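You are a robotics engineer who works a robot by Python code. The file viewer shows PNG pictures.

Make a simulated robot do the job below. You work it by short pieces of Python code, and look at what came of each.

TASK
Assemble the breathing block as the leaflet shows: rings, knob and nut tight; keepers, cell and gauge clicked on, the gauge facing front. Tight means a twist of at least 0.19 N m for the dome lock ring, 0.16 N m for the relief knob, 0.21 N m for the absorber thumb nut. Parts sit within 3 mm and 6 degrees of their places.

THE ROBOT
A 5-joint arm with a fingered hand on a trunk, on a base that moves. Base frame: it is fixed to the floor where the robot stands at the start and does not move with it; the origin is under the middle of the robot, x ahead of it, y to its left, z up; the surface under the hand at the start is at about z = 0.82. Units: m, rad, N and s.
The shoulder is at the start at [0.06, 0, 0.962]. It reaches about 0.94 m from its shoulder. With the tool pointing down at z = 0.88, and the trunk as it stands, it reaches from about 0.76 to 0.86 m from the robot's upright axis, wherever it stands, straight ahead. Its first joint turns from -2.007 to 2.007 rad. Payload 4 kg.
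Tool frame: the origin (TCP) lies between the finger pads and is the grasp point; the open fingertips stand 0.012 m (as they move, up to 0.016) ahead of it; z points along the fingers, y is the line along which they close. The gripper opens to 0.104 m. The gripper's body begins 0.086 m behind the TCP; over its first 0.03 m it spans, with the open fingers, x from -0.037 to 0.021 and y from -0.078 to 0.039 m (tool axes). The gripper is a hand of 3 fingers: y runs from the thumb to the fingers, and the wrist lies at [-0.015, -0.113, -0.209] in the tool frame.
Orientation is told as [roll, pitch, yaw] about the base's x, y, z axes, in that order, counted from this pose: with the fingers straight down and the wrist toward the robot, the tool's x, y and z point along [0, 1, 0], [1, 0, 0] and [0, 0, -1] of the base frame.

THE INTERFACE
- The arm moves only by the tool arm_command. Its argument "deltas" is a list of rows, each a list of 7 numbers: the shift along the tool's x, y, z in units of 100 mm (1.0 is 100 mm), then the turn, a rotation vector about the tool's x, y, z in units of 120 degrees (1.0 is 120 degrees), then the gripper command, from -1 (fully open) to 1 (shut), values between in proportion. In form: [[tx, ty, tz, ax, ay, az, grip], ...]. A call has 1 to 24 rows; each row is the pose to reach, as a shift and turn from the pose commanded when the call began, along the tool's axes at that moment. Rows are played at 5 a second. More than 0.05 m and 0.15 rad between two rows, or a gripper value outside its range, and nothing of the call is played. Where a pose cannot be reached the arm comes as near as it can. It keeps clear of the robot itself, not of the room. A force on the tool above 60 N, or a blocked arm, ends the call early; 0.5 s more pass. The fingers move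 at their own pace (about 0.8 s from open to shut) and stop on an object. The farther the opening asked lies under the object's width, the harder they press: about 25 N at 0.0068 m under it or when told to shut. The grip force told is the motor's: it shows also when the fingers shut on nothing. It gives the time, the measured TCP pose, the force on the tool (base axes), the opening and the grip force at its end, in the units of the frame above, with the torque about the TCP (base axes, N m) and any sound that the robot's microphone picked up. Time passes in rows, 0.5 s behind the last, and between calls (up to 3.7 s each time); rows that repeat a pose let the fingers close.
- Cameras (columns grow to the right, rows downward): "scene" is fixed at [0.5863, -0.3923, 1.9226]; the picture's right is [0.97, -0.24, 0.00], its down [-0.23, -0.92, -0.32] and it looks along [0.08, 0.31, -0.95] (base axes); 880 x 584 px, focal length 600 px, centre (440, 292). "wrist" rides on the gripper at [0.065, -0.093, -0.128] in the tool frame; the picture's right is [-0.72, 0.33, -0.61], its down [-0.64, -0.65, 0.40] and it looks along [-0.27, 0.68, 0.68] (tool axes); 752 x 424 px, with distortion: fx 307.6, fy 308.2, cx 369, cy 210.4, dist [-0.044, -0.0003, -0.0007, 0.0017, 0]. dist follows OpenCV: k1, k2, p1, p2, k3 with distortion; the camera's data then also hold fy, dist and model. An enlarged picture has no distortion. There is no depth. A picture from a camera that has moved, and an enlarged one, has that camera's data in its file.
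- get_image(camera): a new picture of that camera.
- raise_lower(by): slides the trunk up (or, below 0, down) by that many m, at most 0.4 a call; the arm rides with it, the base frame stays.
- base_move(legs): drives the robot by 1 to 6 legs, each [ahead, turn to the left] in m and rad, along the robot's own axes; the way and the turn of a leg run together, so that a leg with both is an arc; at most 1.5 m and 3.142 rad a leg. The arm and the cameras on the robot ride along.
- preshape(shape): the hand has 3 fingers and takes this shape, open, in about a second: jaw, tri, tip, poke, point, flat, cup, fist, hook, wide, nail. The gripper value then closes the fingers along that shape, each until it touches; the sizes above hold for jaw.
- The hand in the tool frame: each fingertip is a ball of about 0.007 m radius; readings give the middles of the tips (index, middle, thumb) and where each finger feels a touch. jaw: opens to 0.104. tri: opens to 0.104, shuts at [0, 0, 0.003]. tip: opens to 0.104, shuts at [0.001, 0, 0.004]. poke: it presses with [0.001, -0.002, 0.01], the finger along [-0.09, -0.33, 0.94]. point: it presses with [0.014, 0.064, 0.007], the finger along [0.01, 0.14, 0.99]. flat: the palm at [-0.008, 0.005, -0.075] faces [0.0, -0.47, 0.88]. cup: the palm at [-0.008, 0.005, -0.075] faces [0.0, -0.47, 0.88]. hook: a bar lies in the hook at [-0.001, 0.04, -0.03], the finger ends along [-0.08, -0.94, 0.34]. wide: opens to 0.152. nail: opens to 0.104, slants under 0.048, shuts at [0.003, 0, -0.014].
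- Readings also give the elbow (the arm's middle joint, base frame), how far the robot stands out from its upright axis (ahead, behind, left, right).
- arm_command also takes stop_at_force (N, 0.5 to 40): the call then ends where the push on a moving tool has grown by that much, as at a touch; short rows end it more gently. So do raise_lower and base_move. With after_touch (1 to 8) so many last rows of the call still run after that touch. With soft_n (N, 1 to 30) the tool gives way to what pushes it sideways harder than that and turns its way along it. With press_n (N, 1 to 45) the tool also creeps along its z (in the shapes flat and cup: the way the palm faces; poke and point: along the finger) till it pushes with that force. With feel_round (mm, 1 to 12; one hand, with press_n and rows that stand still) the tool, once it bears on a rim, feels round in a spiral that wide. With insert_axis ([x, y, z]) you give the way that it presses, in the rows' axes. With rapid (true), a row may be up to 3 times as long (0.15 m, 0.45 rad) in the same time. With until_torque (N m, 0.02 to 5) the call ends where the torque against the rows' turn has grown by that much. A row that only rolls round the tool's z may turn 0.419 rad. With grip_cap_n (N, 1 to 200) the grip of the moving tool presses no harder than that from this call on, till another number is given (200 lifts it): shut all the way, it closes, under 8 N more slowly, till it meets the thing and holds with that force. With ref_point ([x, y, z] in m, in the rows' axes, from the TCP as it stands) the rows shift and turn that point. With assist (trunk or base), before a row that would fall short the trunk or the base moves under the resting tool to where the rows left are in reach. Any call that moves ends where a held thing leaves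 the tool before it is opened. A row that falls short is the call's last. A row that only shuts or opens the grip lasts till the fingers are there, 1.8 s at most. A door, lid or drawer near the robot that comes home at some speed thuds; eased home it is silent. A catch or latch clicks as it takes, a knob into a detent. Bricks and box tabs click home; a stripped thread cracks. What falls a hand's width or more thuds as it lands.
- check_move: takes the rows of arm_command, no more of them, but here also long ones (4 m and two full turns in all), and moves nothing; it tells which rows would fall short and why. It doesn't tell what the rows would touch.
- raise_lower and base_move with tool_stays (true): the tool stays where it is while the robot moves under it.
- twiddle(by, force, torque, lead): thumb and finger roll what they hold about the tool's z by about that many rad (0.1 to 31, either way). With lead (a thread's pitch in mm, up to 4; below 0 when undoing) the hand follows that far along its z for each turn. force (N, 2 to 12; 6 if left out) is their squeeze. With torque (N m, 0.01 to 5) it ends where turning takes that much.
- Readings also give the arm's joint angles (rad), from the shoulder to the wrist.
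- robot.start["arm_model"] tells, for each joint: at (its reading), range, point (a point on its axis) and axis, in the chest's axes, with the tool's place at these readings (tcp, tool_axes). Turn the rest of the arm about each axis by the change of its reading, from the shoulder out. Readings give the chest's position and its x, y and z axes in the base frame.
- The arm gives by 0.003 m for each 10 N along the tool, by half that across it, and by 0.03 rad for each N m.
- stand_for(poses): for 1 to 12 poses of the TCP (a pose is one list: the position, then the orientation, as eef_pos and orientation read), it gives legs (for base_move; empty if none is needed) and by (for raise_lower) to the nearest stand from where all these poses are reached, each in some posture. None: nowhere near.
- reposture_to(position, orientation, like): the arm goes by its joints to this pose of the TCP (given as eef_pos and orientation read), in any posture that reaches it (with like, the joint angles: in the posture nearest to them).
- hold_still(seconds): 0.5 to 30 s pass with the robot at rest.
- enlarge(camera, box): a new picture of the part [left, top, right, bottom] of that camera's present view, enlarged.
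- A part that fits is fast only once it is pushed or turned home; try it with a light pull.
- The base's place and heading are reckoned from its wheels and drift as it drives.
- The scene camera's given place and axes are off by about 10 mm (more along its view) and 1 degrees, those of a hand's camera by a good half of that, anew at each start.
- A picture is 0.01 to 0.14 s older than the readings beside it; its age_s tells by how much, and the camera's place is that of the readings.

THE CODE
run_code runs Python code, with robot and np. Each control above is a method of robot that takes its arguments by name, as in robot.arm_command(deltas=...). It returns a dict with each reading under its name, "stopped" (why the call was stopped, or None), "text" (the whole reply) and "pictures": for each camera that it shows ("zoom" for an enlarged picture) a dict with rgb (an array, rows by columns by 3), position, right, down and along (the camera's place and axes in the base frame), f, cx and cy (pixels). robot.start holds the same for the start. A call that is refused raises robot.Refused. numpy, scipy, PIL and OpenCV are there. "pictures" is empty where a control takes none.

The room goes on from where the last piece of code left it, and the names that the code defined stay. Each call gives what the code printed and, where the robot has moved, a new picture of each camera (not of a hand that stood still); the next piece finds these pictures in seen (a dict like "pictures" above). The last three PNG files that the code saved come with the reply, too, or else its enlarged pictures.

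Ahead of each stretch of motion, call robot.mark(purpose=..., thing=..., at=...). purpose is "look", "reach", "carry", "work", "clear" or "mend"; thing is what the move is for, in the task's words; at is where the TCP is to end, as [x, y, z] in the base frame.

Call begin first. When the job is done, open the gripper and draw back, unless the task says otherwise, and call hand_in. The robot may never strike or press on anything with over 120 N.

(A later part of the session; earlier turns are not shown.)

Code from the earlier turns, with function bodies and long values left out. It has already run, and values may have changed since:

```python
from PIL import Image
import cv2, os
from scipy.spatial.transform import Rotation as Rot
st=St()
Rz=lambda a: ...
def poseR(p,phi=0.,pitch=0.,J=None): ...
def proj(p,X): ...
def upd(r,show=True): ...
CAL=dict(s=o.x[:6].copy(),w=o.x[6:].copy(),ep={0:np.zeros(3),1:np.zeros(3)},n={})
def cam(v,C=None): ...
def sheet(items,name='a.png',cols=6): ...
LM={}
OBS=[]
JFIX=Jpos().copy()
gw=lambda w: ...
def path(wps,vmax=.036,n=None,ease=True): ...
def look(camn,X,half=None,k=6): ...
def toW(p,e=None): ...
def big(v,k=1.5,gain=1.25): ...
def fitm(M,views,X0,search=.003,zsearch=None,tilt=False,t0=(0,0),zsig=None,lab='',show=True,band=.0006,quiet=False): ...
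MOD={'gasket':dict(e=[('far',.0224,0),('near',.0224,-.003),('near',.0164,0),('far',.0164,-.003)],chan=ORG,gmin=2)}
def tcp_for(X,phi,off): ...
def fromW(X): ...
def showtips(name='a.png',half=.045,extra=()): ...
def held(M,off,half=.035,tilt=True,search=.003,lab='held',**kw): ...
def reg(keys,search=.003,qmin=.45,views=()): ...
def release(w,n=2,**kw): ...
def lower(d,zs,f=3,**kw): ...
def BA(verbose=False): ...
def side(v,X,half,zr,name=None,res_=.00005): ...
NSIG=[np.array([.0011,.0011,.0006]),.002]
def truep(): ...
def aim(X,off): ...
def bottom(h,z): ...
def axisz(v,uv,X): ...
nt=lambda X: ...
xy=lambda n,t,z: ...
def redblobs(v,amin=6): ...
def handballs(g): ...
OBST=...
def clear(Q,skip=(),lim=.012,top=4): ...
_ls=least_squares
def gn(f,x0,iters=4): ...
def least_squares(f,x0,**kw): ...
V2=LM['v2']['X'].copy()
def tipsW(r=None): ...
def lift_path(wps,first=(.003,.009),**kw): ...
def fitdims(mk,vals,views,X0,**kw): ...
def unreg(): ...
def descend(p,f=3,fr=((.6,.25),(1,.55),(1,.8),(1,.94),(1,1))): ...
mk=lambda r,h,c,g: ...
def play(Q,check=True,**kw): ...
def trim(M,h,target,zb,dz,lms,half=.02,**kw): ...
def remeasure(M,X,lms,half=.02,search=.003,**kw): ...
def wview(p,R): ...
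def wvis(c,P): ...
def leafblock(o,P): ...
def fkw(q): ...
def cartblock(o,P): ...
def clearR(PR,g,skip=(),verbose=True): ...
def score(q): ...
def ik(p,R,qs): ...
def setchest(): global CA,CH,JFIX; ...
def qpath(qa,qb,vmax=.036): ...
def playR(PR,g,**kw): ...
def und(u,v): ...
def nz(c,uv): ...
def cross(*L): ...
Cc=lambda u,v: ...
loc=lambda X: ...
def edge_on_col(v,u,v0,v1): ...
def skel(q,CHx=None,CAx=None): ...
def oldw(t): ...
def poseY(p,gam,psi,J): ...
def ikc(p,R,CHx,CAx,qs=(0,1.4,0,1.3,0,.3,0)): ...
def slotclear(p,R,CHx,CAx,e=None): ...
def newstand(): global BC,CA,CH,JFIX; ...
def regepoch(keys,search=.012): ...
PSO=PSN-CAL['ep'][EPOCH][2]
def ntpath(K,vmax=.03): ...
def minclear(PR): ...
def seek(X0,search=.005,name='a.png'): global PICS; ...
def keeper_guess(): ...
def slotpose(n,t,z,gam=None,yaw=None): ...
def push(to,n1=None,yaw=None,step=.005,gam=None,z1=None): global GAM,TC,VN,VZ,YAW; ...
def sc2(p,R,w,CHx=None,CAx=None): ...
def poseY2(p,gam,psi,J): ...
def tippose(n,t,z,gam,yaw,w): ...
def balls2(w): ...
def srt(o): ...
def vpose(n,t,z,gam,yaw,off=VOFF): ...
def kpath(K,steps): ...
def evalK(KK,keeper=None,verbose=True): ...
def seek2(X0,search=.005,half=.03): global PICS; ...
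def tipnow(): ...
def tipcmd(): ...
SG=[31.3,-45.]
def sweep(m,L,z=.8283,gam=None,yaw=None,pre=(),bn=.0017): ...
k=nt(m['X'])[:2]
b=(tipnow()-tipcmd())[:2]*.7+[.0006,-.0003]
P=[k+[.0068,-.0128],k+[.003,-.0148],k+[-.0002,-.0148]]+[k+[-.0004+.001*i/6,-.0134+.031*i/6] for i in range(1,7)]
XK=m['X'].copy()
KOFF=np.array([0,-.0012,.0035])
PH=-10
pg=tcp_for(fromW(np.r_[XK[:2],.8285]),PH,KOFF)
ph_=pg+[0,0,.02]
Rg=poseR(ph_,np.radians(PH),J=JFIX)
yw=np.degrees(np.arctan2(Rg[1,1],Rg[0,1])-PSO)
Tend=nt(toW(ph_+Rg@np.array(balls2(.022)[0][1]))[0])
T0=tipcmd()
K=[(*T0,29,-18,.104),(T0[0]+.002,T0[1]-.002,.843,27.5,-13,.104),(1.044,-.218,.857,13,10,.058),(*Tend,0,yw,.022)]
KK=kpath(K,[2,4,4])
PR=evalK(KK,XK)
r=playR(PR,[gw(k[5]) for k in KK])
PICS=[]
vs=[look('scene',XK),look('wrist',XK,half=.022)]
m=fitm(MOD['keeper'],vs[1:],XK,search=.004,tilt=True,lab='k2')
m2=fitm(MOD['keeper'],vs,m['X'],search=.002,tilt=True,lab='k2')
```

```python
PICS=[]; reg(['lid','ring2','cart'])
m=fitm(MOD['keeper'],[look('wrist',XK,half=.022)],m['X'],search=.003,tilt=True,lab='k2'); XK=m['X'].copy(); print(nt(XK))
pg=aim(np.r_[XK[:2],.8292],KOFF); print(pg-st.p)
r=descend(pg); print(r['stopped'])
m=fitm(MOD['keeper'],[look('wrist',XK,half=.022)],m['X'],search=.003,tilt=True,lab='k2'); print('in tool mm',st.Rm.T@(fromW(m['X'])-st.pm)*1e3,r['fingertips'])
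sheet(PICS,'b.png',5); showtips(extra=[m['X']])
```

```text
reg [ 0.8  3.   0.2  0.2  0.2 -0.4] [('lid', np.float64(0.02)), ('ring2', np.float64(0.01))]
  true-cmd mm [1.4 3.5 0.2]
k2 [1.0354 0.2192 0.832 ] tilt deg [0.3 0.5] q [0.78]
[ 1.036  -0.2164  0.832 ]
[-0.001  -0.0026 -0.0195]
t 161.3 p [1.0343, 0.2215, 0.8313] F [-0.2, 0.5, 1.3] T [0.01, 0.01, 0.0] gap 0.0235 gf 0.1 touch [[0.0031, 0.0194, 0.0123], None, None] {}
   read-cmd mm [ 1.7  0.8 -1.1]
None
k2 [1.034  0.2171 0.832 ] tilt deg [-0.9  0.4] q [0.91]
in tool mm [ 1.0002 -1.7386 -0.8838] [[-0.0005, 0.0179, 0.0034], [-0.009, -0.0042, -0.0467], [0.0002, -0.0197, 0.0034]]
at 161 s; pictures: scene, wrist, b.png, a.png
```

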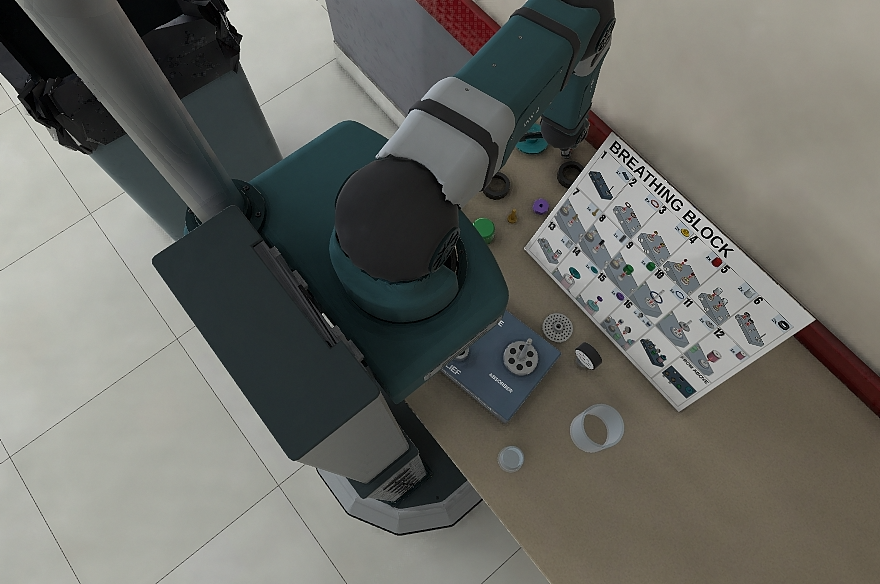

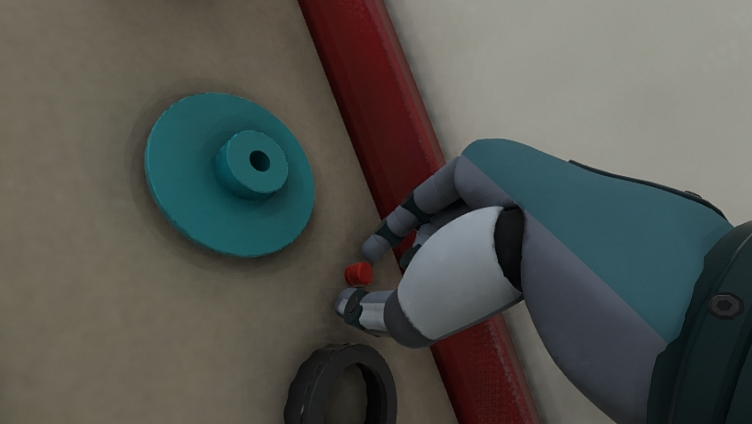

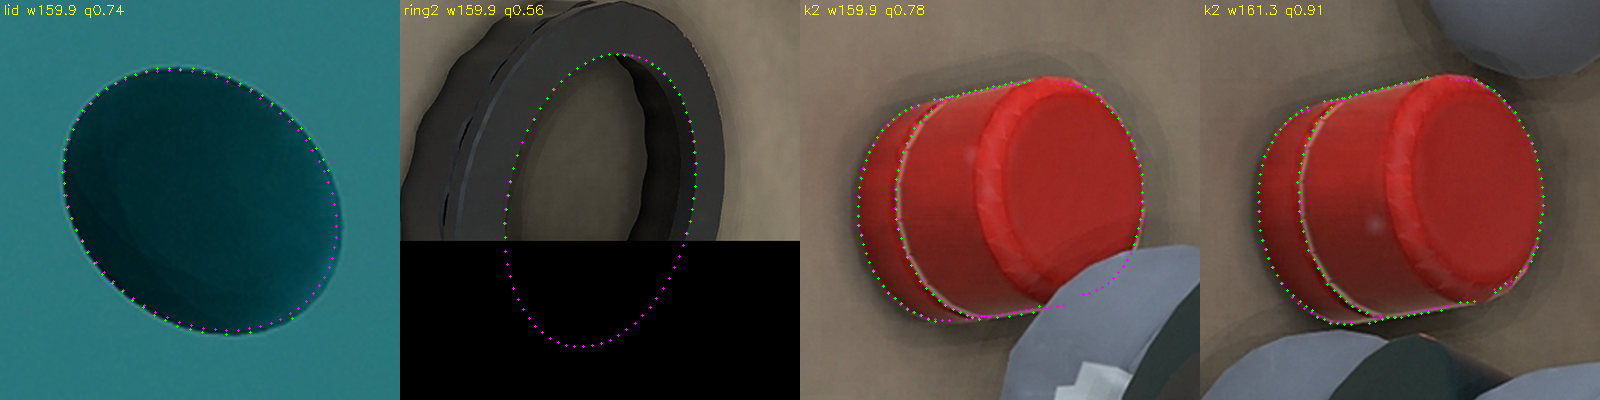

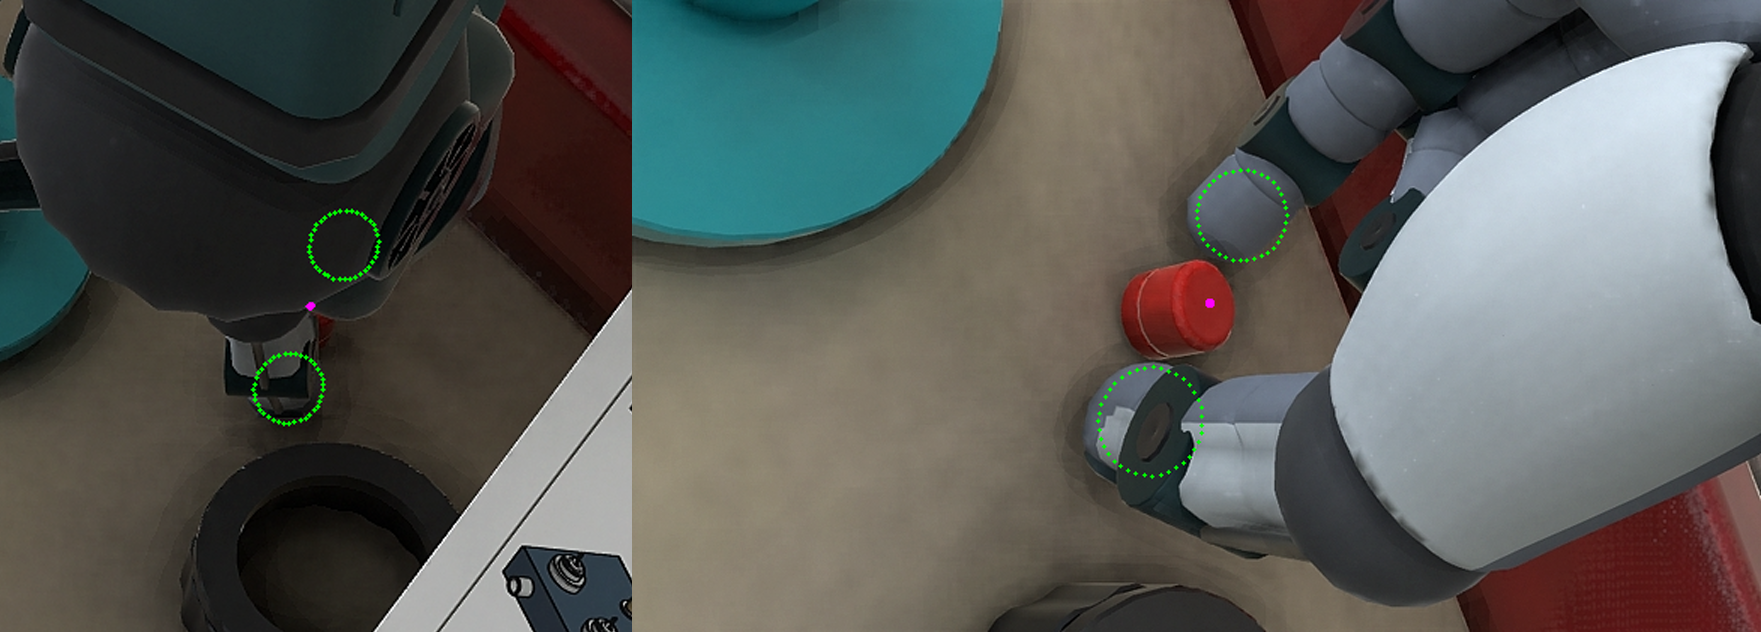

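```python
xw=st.R[:,0]*[1,1,0]
p=st.p+xw*.0011+[0,0,.0011]
r=play([(p,st.phi,st.g)]+[(p,st.phi,1.)]*2,grip_cap_n=7); print(r['fingertips'])
PICS=[]; m=fitm(MOD['keeper'],[look('wrist',XK,half=.022)],m['X'],search=.003,tilt=True,lab='k2'); print('in tool mm',st.Rm.T@(fromW(m['X'])-st.pm)*1e3)
sheet(PICS,'b.png',5); showtips(extra=[m['X']])
```

```text
t 162.8 p [1.0324, 0.2217, 0.8337] F [0.17, 0.29, -0.12] T [0.02, 0.0, 0.02] gap 0.0107 gf 6.9 touch [[-0.0009, 0.0064, 0.0032], None, [-0.0009, -0.0067, 0.0031]] {}
   read-cmd mm [0.7 0.3 0.2]
[[0.0009, 0.0096, 0.0047], [-0.0088, -0.0037, -0.0504], [-0.0002, -0.0127, 0.0034]]
k2 [1.0356 0.2174 0.832 ] tilt deg [-0.1 -0.4] q [0.51]
in tool mm [-1.3564  0.4444  1.9696]
at 163 s; pictures: scene, wrist, b.png, a.png
```

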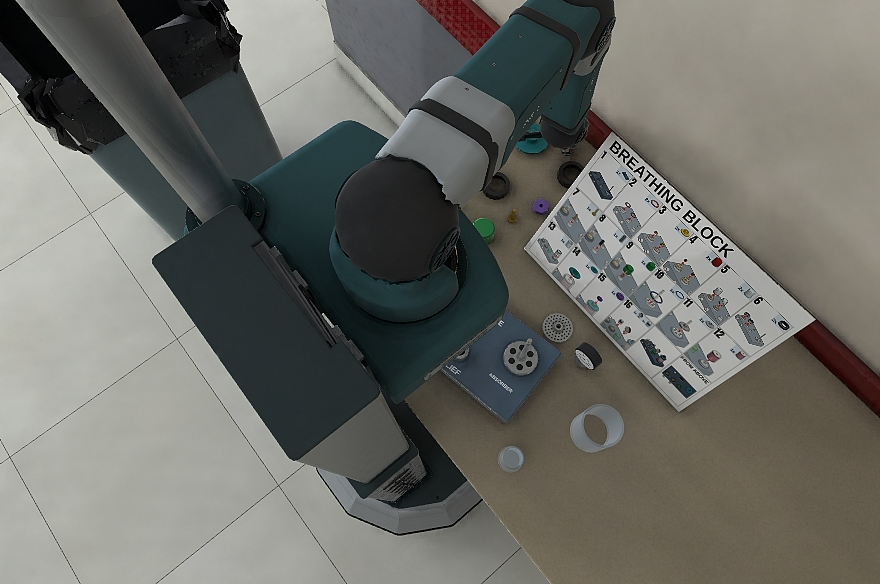

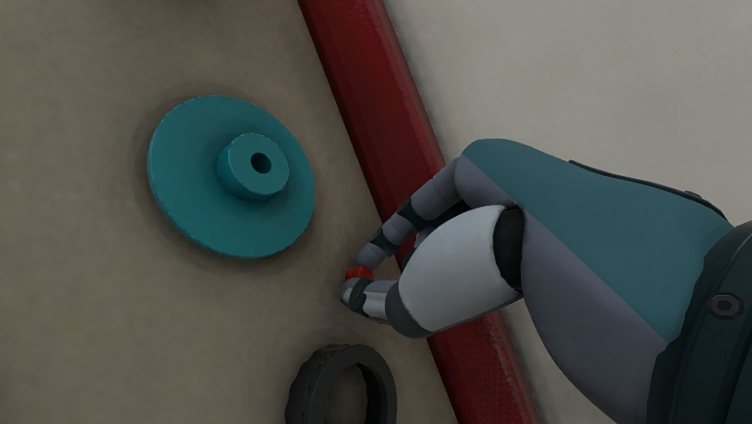

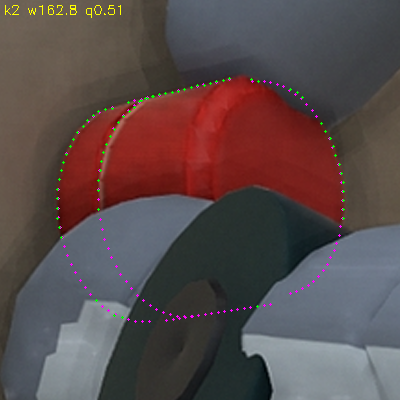

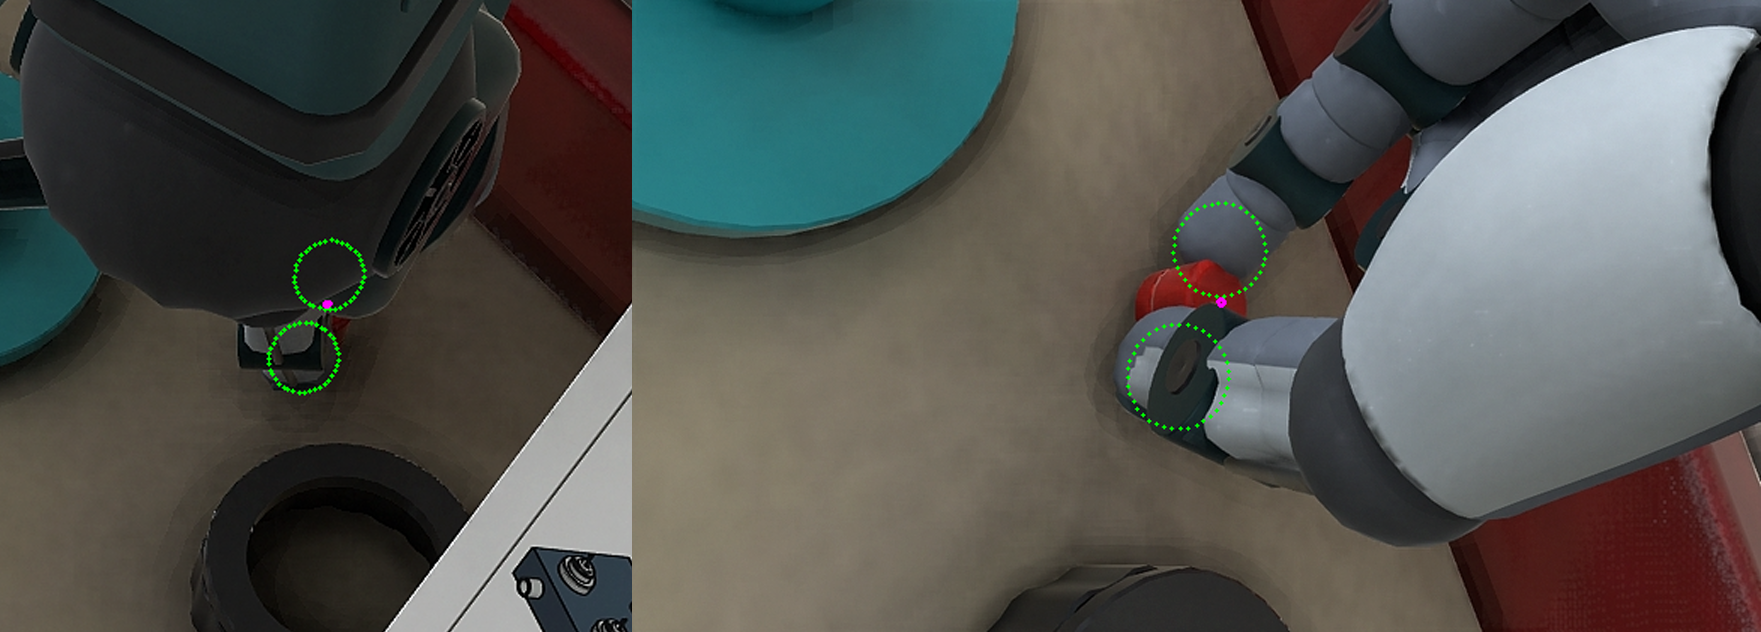

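```python
az=PSO+np.radians(17); pe=np.r_[JFIX[:2]+.39*np.array([np.cos(az),np.sin(az)]),1.045]
mid=st.p+(pe-st.p)*[.12,.12,.3]
Q=lift_path([(mid,None,None),(pe,None,None)],first=(.002,.006,.014))
print(len(Q),min(srt(sc2(p,poseR(p,ph,J=JFIX),.011)[0])[0] for p,ph,g in Q[1:]))
robot.mark(purpose='carry',thing='second red keeper',at=[float(x) for x in np.r_[LM['v2']['X'][:2],.925]])
r=play(Q)
PICS=[]; X=toW(st.pm+st.Rm@[0,-.001,.001])[0]; v=look('wrist',X,half=.022); m=fitm(MOD['keeper'],[v],X,search=.003,tilt=True,lab='k2'); print('in tool mm',st.Rm.T@(fromW(m['X'])-st.pm)*1e3); sheet(PICS,'b.png',5)
# swept path of the hand for the drive
th=np.radians(45); R1,R2=.25,.137; LEGS=[[-R1*th,-th],[-R2*th,th]]
c=np.array([.439,-.385]); h=0.; hr=np.array([.06+.39*np.cos(np.radians(17)),.39*np.sin(np.radians(17))])
for L,T in LEGS:
    for i in range(5):
        c=c+L/5*np.array([np.cos(h+T/10),np.sin(h+T/10)]); h+=T/5; print(np.round(c,3),round(np.degrees(h)),np.round(c+Rz(h)[:2,:2]@hr,3),round(np.hypot(c[0]-.48,c[1]),3))
```

```text
13 (0.014, 'ring2', 't2')
t 166.0 p [0.9095, 0.107, 1.0452] F [-0.3, 0.3, 0.2] T [-0.03, -0.03, 0.02] gap 0.0083 gf 7.0 touch [[0.0002, 0.0049, 0.0046], None, [-0.0004, -0.0067, 0.0034]] {}
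   read-cmd mm [3.1 1.1 0.2]
k2 [0.9114 0.101  1.0442] tilt deg [-1.3  0.6] q [0.45]
in tool mm [-2.2234 -1.8475  1.4051]
[ 0.4   -0.382] -9 [ 0.845 -0.337] 0.39
[ 0.362 -0.373] -18 [ 0.809 -0.398] 0.391
[ 0.325 -0.358] -27 [ 0.763 -0.453] 0.39
[ 0.292 -0.337] -36 [ 0.709 -0.499] 0.386
[ 0.262 -0.312] -45 [ 0.649 -0.537] 0.38
[ 0.246 -0.298] -36 [ 0.663 -0.46 ] 0.379
[ 0.227 -0.286] -27 [ 0.665 -0.381] 0.382
[ 0.207 -0.278] -18 [ 0.654 -0.304] 0.389
[ 0.187 -0.273] -9 [ 0.632 -0.228] 0.401
[ 0.165 -0.272] 0 [ 0.598 -0.158] 0.416
at 166 s; pictures: scene, wrist, b.png
```

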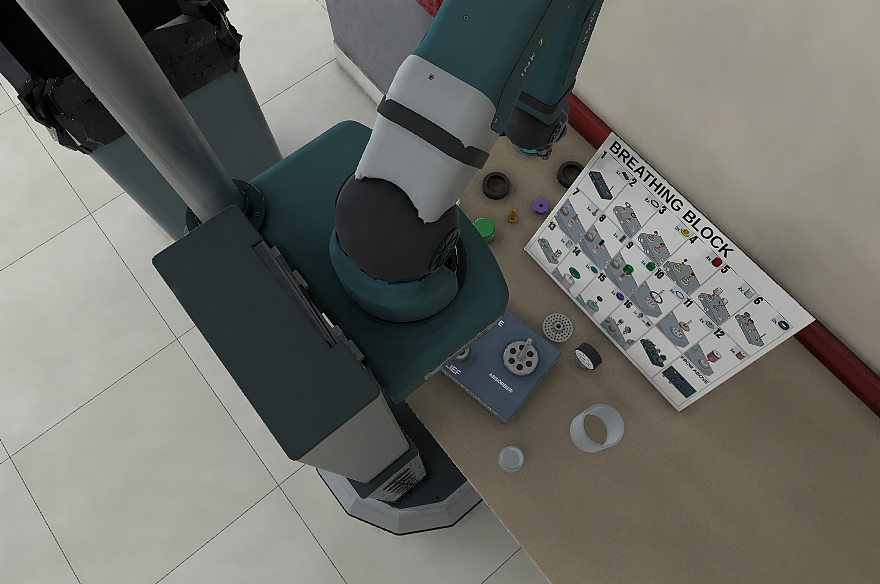

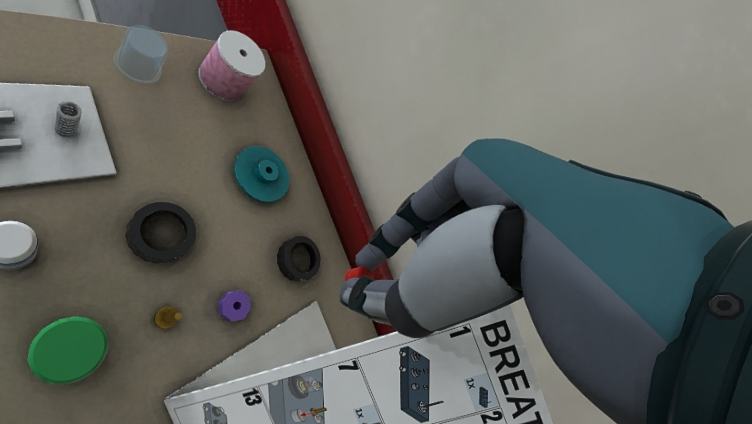

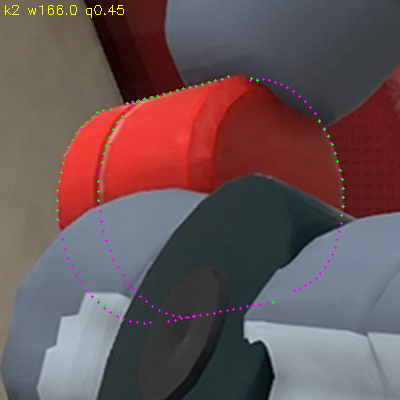

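```python
V166={k:look('wrist',np.r_[OBST[k][0][:2],(.82+OBST[k][2])/2],half=max(.025,OBST[k][1]*1.8)) for k in('dome1','cart','lid','ring1','ring2','poppet','nut','knob','cell','spring')}
r=upd(robot.base_move(legs=LEGS)); print(r['text'])
EPOCH=4; CAL['ep'][4]=CAL['ep'][3].copy(); newstand(); print(nt(toW(JFIX)[0]),nt(toW(st.pm)[0]),CAL['ep'])
```

```text
t 171.1 p [0.6115, 0.0995, 1.0464] o [-0.178, 0.005, 0.941] F [-0.3, 0.7, 0.3] T [-0.02, 0.04, -0.01] gap 0.0083 gf 7.2 stop None {'touch': [[-0.0002, 0.0065, 0.0039], None, [0.0001, -0.007, 0.0032]]}
t: 171.1
eef_pos: [0.6115, 0.0995, 1.0464]
orientation: [-0.178, 0.005, 0.941]
force: [-0.3, 0.7, 0.3]
torque: [-0.02, 0.04, -0.01]
finger_gap: 0.0083
gripper_force: 7.2
shape: tip
fingertips: [[0.0009, 0.0096, 0.0047], [-0.0083, -0.003, -0.0583], [-0.0002, -0.0127, 0.0034]]
touch: [[-0.0002, 0.0065, 0.0039], -, [0.0001, -0.007, 0.0032]]
joint angles: [-0.278, 0.869, 0.0, 2.386, 0.0, -0.775, -0.293]
elbow: [0.5305, 0.0258, 1.6113]
trunk travel left (down, up): [-0.934, 0.056]
robot x, y, heading: [0.2601, -0.1824, 0.428]
stands out: [0.478, 0.286, 0.326, 0.326]
chest position: [0.2608, -0.1851, 1.4213]
chest axes: [[0.9088, 0.4172, -0.0001], [-0.4172, 0.9088, -0.0001], [0.0001, 0.0001, 1.0]]
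[ 0.2239 -0.2734  1.4213] [ 0.6001 -0.157   1.0464] {0: array([-0.0021, -0.0024,  0.0013]), 1: array([0., 0., 0.]), 2: array([ 0.0009,  0.0005, -0.0048]), 3: array([ 0.0005, -0.0019, -0.0052]), 4: array([ 0.0005, -0.0019, -0.0052])}
at 171 s; pictures: scene, wrist, 800_zoom.png, 802_zoom.png, 804_zoom.png
```

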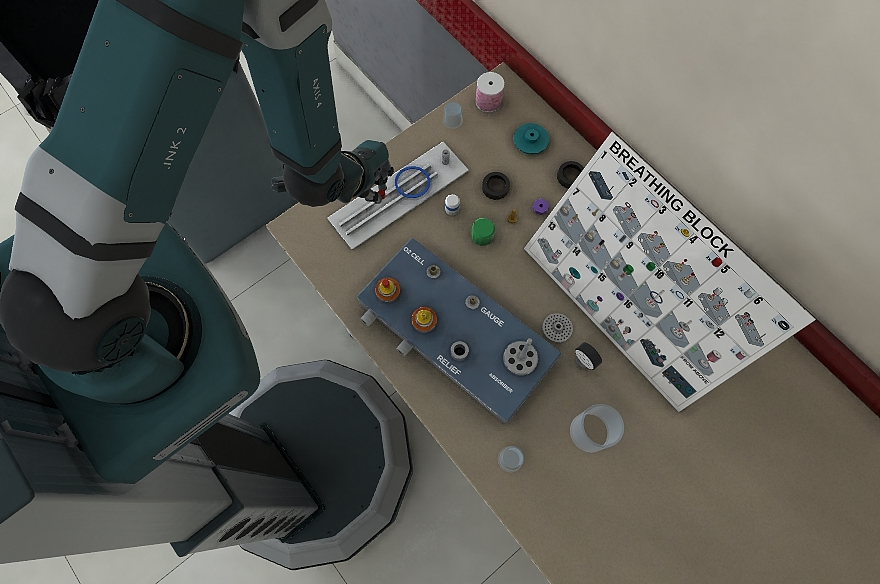

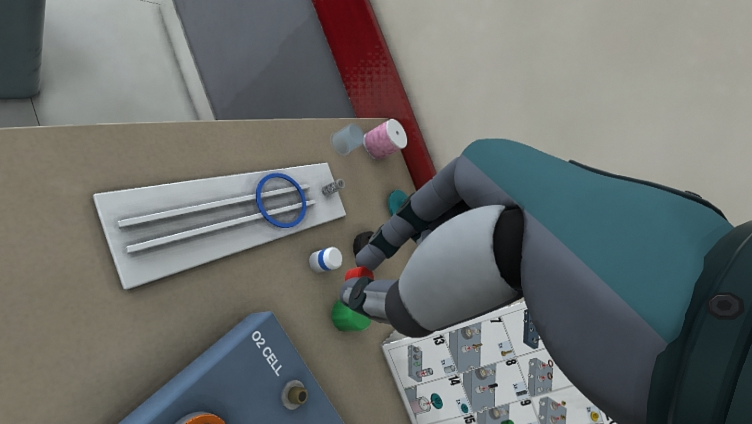

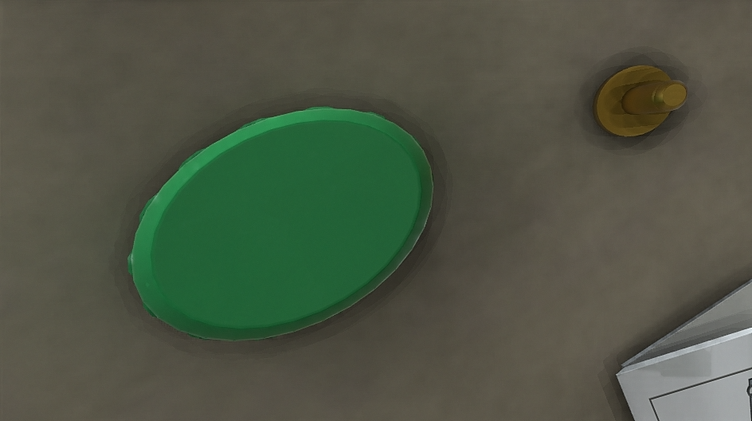

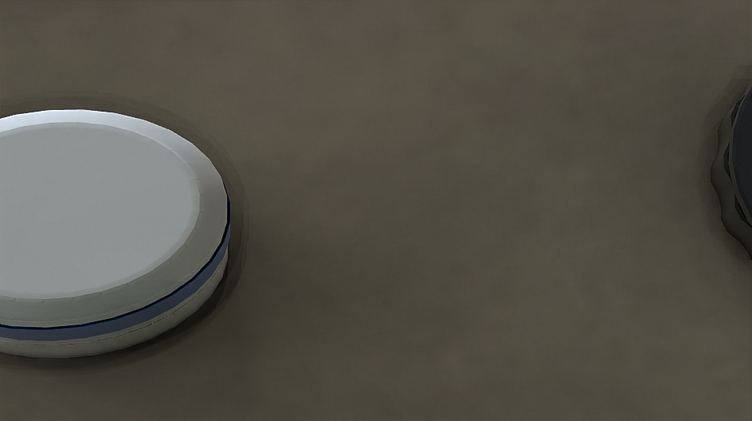

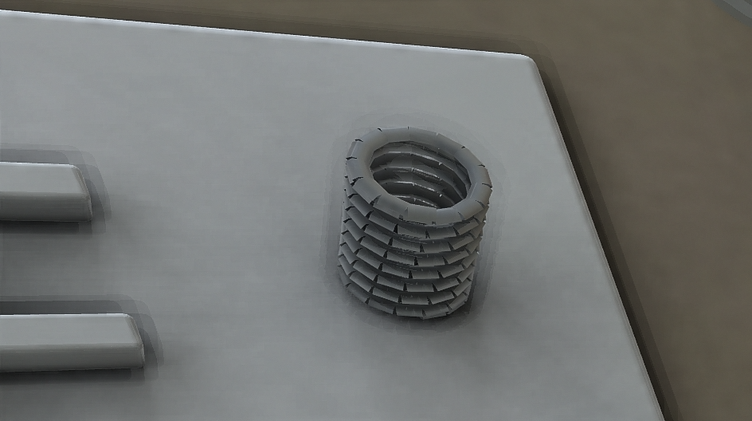

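```python
PICS=[]; regepoch(['cellport','cellfl','cart']); sheet(PICS,'b.png',5)
print([ (k,LM[k]['M'],np.round(LM[k]['X'],4)) for k in LM])
KOFF=np.array([-.0008,-.001,.0012])
V2=LM['v2']['X']; pt=tcp_for(fromW(np.r_[V2[:2],.940]),-10,KOFF)
Q=path([(st.p+(pt-st.p)*[.75,.75,.6],None,None),(pt,-10,None)]); clear(Q)
r=play(Q)
PICS=[]; regepoch(['v1','v2','cellport','cellfl','gport','gfl','relief','ab0','ab1','ab3','ab4']); sheet(PICS,'a.png',5)
```

```text
epoch [-0.0003 -0.0024 -0.0108] [('cellport', 0.1), ('cellfl', 0.1), ('cart', 1.6)]
Traceback (most recent call last):
  File "code102", line 3, in <module>
    print([ (k,LM[k]['M'],np.round(LM[k]['X'],4)) for k in LM])
               ~~~~~^^^^^
KeyError: 'M'
at 171 s; pictures: b.png
```

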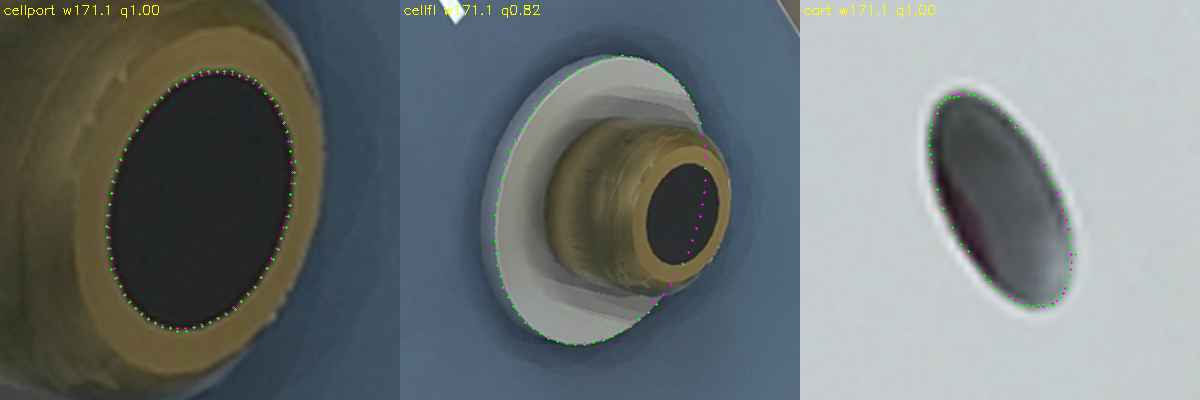

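```python
print([ (k,LM[k].get('M'),np.round(LM[k]['X'],4)) for k in LM]); print(MOD.keys())
KOFF=np.array([-.0008,-.001,.0012])
V2=LM['v2']['X']; pt=tcp_for(fromW(np.r_[V2[:2],.934]),-10,KOFF)
Q=path([(st.p+(pt-st.p)*[.8,.8,.62],None,None),(pt,-10,None)]); clear(Q,skip=('v2',))
r=play(Q)
PICS=[]; regepoch(['cellport','cellfl','gport','gfl','relief','ab0','ab1','ab3','ab4'],search=.005); sheet(PICS,'a.png',5)
```

```text
[('lid', 'c_lid', array([0.9637, 0.262 , 0.843 ])), ('nut', 'c_nut', array([0.9311, 0.1005, 0.8357])), ('cart', 'c_cart', array([0.906 , 0.3833, 0.8812])), ('cellport', 'c_cellport', array([0.6786, 0.0044, 0.8867])), ('gport', 'c_gport', array([ 0.7328, -0.0733,  0.8868])), ('v1', 'c_v1', array([ 0.5862, -0.0112,  0.8945])), ('v2', 'c_v2', array([ 0.6375, -0.0849,  0.8945])), ('cellfl', 'c_cellfl', array([0.6786, 0.0045, 0.8726])), ('gfl', 'c_gfl', array([ 0.7328, -0.0733,  0.8726])), ('disc2', 'disc', array([ 0.9481, -0.2889,  0.8298])), ('sieve', 'c_sieve', array([ 0.8826, -0.1498,  0.8317])), ('relief', 'c_relief', array([ 0.683 , -0.159 ,  0.8915])), ('disc1', 'c_disc1', array([0.4701, 0.1169, 0.8298])), ('ab0', 'c_ab0', array([ 0.7754, -0.1835,  0.8798])), ('ab1', 'c_ab1', array([ 0.7677, -0.1997,  0.8798])), ('ab2', 'c_ab2', array([ 0.778 , -0.2145,  0.8798])), ('ab3', 'c_ab3', array([ 0.7959, -0.213 ,  0.8798])), ('ab4', 'c_ab4', array([ 0.8036, -0.1967,  0.8798])), ('m_spring top', None, array([0.7723, 0.256 , 0.8618])), ('m_poppet top', None, array([0.8687, 0.0941, 0.8578])), ('m_knob top', None, array([0.7992, 0.0749, 0.8571])), ('m_cell top', None, array([0.7571, 0.1494, 0.8565])), ('m_tray c1', None, array([0.78  , 0.306 , 0.8255])), ('m_tray c2', None, array([0.8141, 0.2257, 0.8241])), ('m_keeper', None, array([0.4973, 0.0561, 0.8297])), ('m_pin1',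 None, array([ 0.5863, -0.0113,  0.9094])), ('m_blockFL', None, array([ 0.5291, -0.0058,  0.8701])), ('m_blockBL', None, array([0.6576, 0.0844, 0.8677])), ('m_leafBL', None, array([0.872 , 0.0243, 0.8222])), ('g1', 'gasket', array([0.5559, 0.1711, 0.8366])), ('g2', 'gasket', array([0.6098, 0.193 , 0.8366])), ('disc1b', 'disc', array([0.4563, 0.1799, 0.8293])), ('sieverim', 'sieverim', array([ 0.8822, -0.1498,  0.8218])), ('k1', 'keeper', array([0.5153, 0.0584, 0.814 ])), ('d1p', 'disc', array([ 0.5856, -0.0126,  0.9057])), ('d2p', 'disc', array([ 0.6321, -0.0828,  0.9089])), ('k2', 'keeper', array([1.1357, 0.0074, 0.832 ])), ('ring2', 'ringhole', array([1.0166, 0.1557, 0.8372]))]
dict_keys(['gasket', 'c_lid', 'c_nut', 'c_cart', 'c_cellport', 'c_gport', 'c_v1', 'c_v2', 'c_cellfl', 'c_gfl', 'c_disc2', 'c_sieve', 'c_relief', 'c_disc1', 'c_ab0', 'c_ab1', 'c_ab2', 'c_ab3', 'c_ab4', 'disc', 'keeper', 'sieverim', 'ringhole'])
clearance [('block', (0.054, 'itip')), ('v1', (0.056, 'ttip')), ('relief', (0.073, 'itip')), ('cellport', (0.086, 'itip'))]
t 173.3 p [0.6405, -0.0814, 0.9339] F [0.0, 0.6, -0.6] T [-0.03, 0.01, 0.0] gap 0.0094 gf 7.1 touch [[0.0001, 0.0062, 0.0042], None, [-0.0008, -0.0078, 0.0036]] {}
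   read-cmd mm [ 1.3  0.5 -1.1]
epoch [ 0.0005 -0.0007  0.    ] [('cellport', 0.1), ('cellfl', 0.1)]
at 173 s; pictures: scene, wrist, a.png
```

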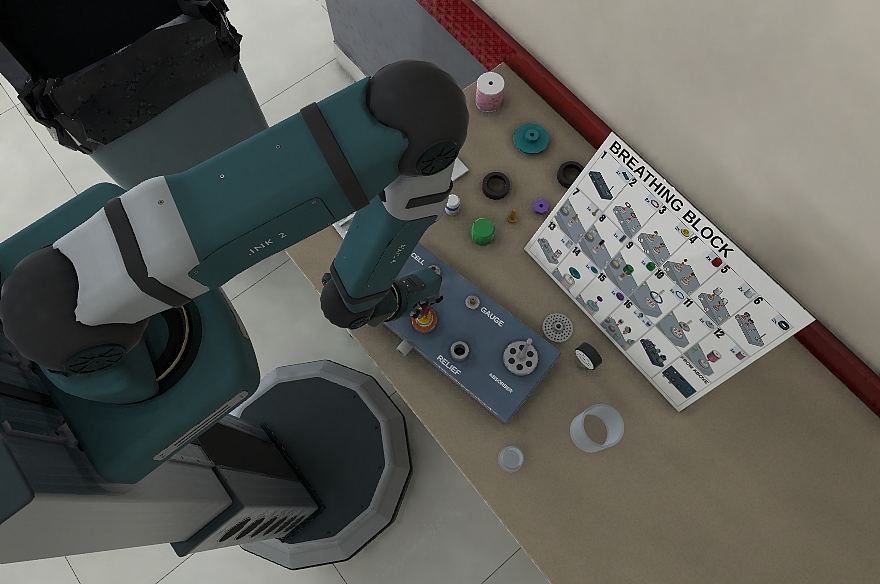

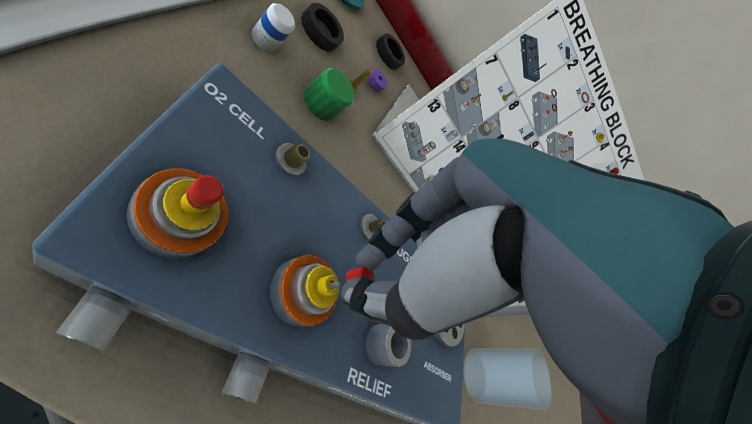

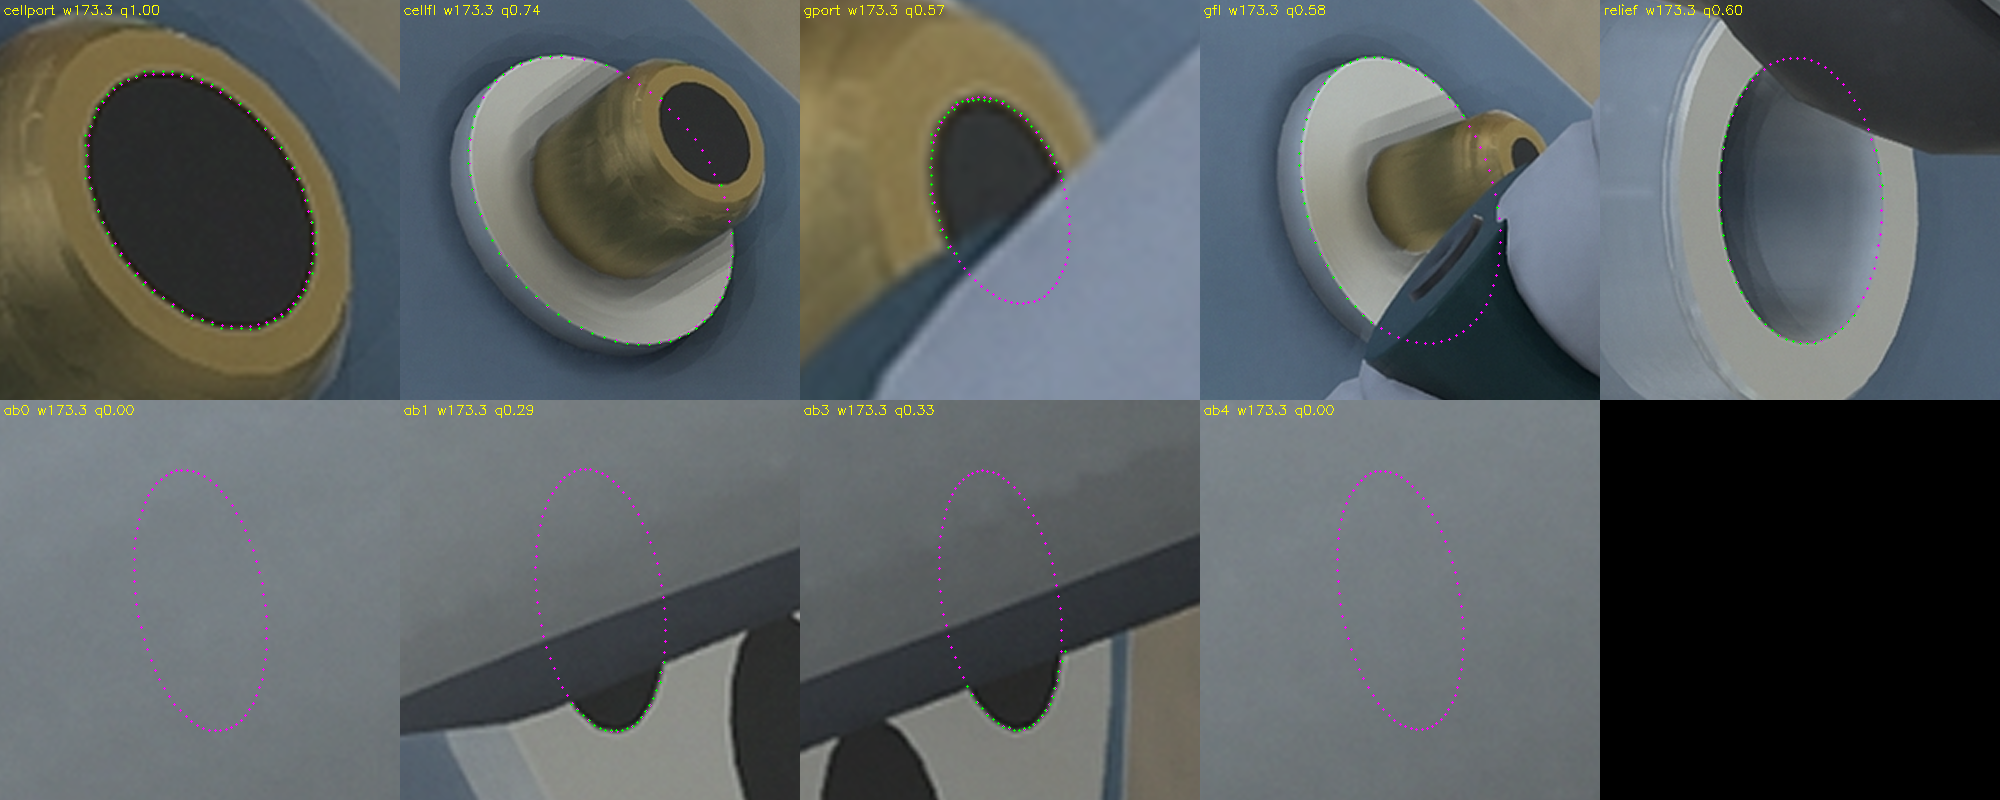

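```python
def refit_epoch(prior=None):
    ms=[m for m in OBS if m['v']['cam']=='wrist' and m['v']['epoch']==EPOCH]; ts=sorted({m['v']['t'] for m in ms}); e0=CAL['ep'][EPOCH-1] if prior is None else prior
    def f(x):
        C=dict(CAL); C['ep']=dict(CAL['ep']); C['ep'][EPOCH]=x[:3]; C['n']={t:x[3+6*i:9+6*i] for i,t in enumerate(ts)}
        out=[(x[:3]-e0)/[.01,.01,.015]]+[np.r_[n[:3]/NSIG[0],n[3:]/NSIG[1]] for n in C['n'].values()]
        for m in ms:
            c=cam(m['v'],C); X=LM[m['k']]['X']; out.append((proj(c,X)[0]-m['uv'])*np.linalg.norm(X-c['position'])/c['f']/.0002)
        return np.concatenate(out)
    o_=_ls(f,np.r_[CAL['ep'][EPOCH],np.zeros(6*len(ts))],loss='cauchy',f_scale=2,x_scale=.001); CAL['ep'][EPOCH]=o_.x[:3]
    for i,t in enumerate(ts): CAL['n'][t]=o_.x[3+6*i:9+6*i]
    print('epoch',o_.x[:3],{t:np.round(CAL['n'][t]*1e3,1) for t in ts})
print(NSIG)
PICS=[]; unreg(); reg(['cellport','cellfl','gport','gfl','relief'],search=.002); refit_epoch()
h,vs=held('keeper',KOFF,half=.02); print('bottom-V2 mm',(bottom(h,-.012)-V2)*1e3)
md=fitm(MOD['disc'],[look('scene',V2),look('wrist',np.r_[V2[:2],.903],half=.02)],np.r_[V2[:2],.9052],search=.002,tilt=True,lab='disc2'); print('disc-V2',(md['X']-V2)*1e3)
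sheet(PICS,'a.png',5); Image.fromarray(np.hstack([cv2.resize(big(vs[0],1),(904,600)),cv2.resize(big(vs[1],1),(1071,600))])).save('b.png')
```

```text
[array([0.0011, 0.0011, 0.0006]), 0.002]
reg [ 0.3  0.3 -1.   1.7  0.1 -4.9] [('cellport', np.float64(0.05)), ('cellfl', np.float64(0.07)), ('gport', np.float64(0.05)), ('gfl', np.float64(0.15)), ('relief', np.float64(0.13))]
  true-cmd mm [ 1.7  0.7 -2.2]
epoch [ 0.001  -0.0014 -0.0083] {171.1: array([-0.5, -0.7, -0.6, -1.8,  1.9, -0.9]), 173.3: array([ 0.5,  0.7, -1.1, -0.2,  0.1,  0.4])}
held [ 0.6412 -0.0848  0.932 ] tilt deg [-1.8  4.5] q [0.44 0.44]
bottom-V2 mm [ 2.7586 -0.2298 25.5319]
disc2 [ 0.6376 -0.0844  0.9049] tilt deg [0.3 0.6] q [0.48 0.62]
disc-V2 [ 0.0495  0.4943 10.3764]
at 173 s; pictures: a.png, b.png
```

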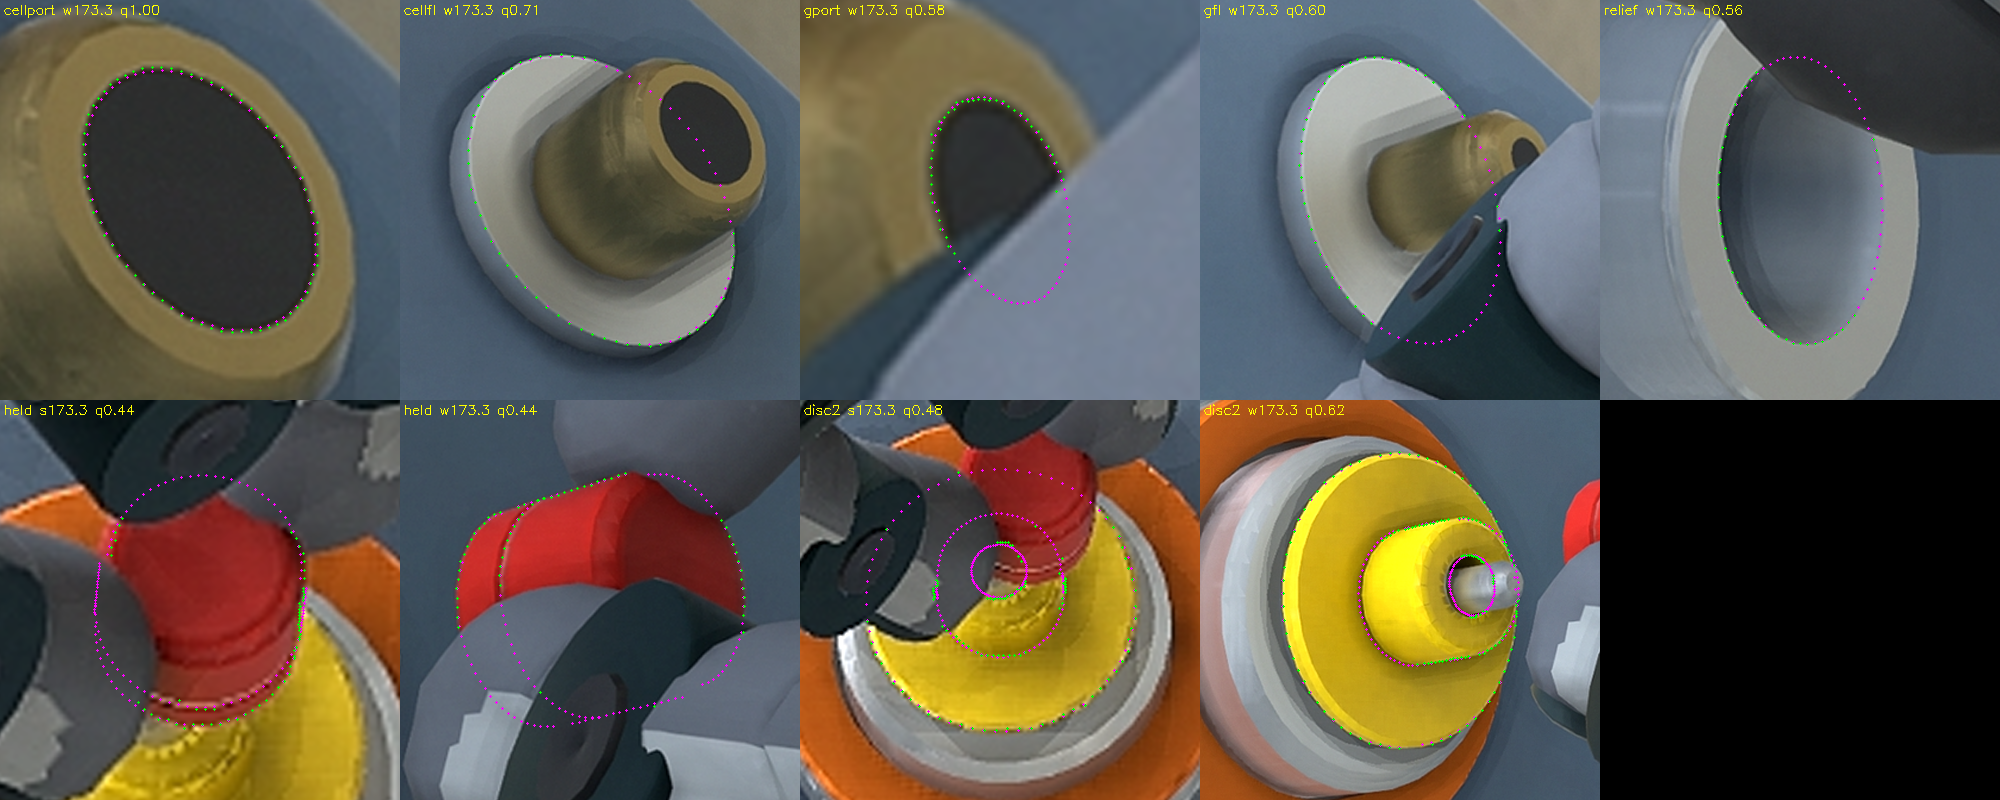

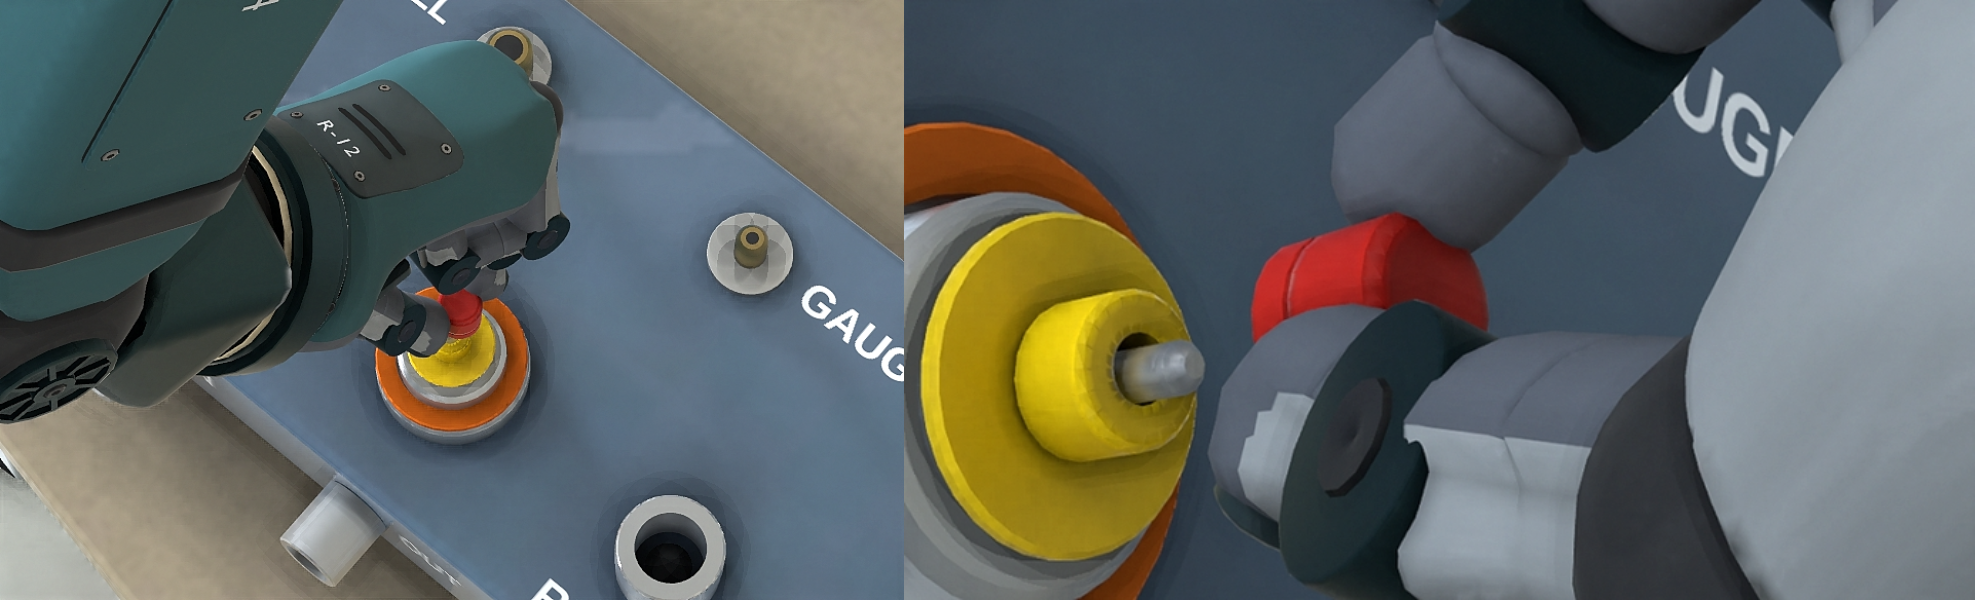

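```python
PICS=[]; LMS=['cellport','cellfl','gport','gfl','relief']
h,d=trim('keeper',h,np.r_[V2[:2]+[0,.0001],0],-.012,-.006,LMS)
sheet(PICS[-2:],'a.png',5)
```

```text
t 174.0 p [0.6377, -0.082, 0.9282] F [0.8, 0.0, 1.1] T [-0.02, -0.01, 0.03] gap 0.0094 gf 7.7 touch [[0.0002, 0.0053, 0.0043], None, [-0.0007, -0.0074, 0.0032]] {}
   read-cmd mm [ 1.3 -0.5 -0.8]
reg [ 0.   0.7 -0.2  0.1  0.3  0. ] [('cellport', np.float64(0.01)), ('cellfl', np.float64(0.03)), ('gfl', np.float64(0.05)), ('relief', np.float64(0.04))]
  true-cmd mm [ 1.3  0.2 -1.1]
held [ 0.6387 -0.0851  0.9267] tilt deg [-1.9  3.6] q [0.36 0.43]
left to trim mm [  -0.4    0.6 -914.7]
at 174 s; pictures: scene, wrist, a.png
```

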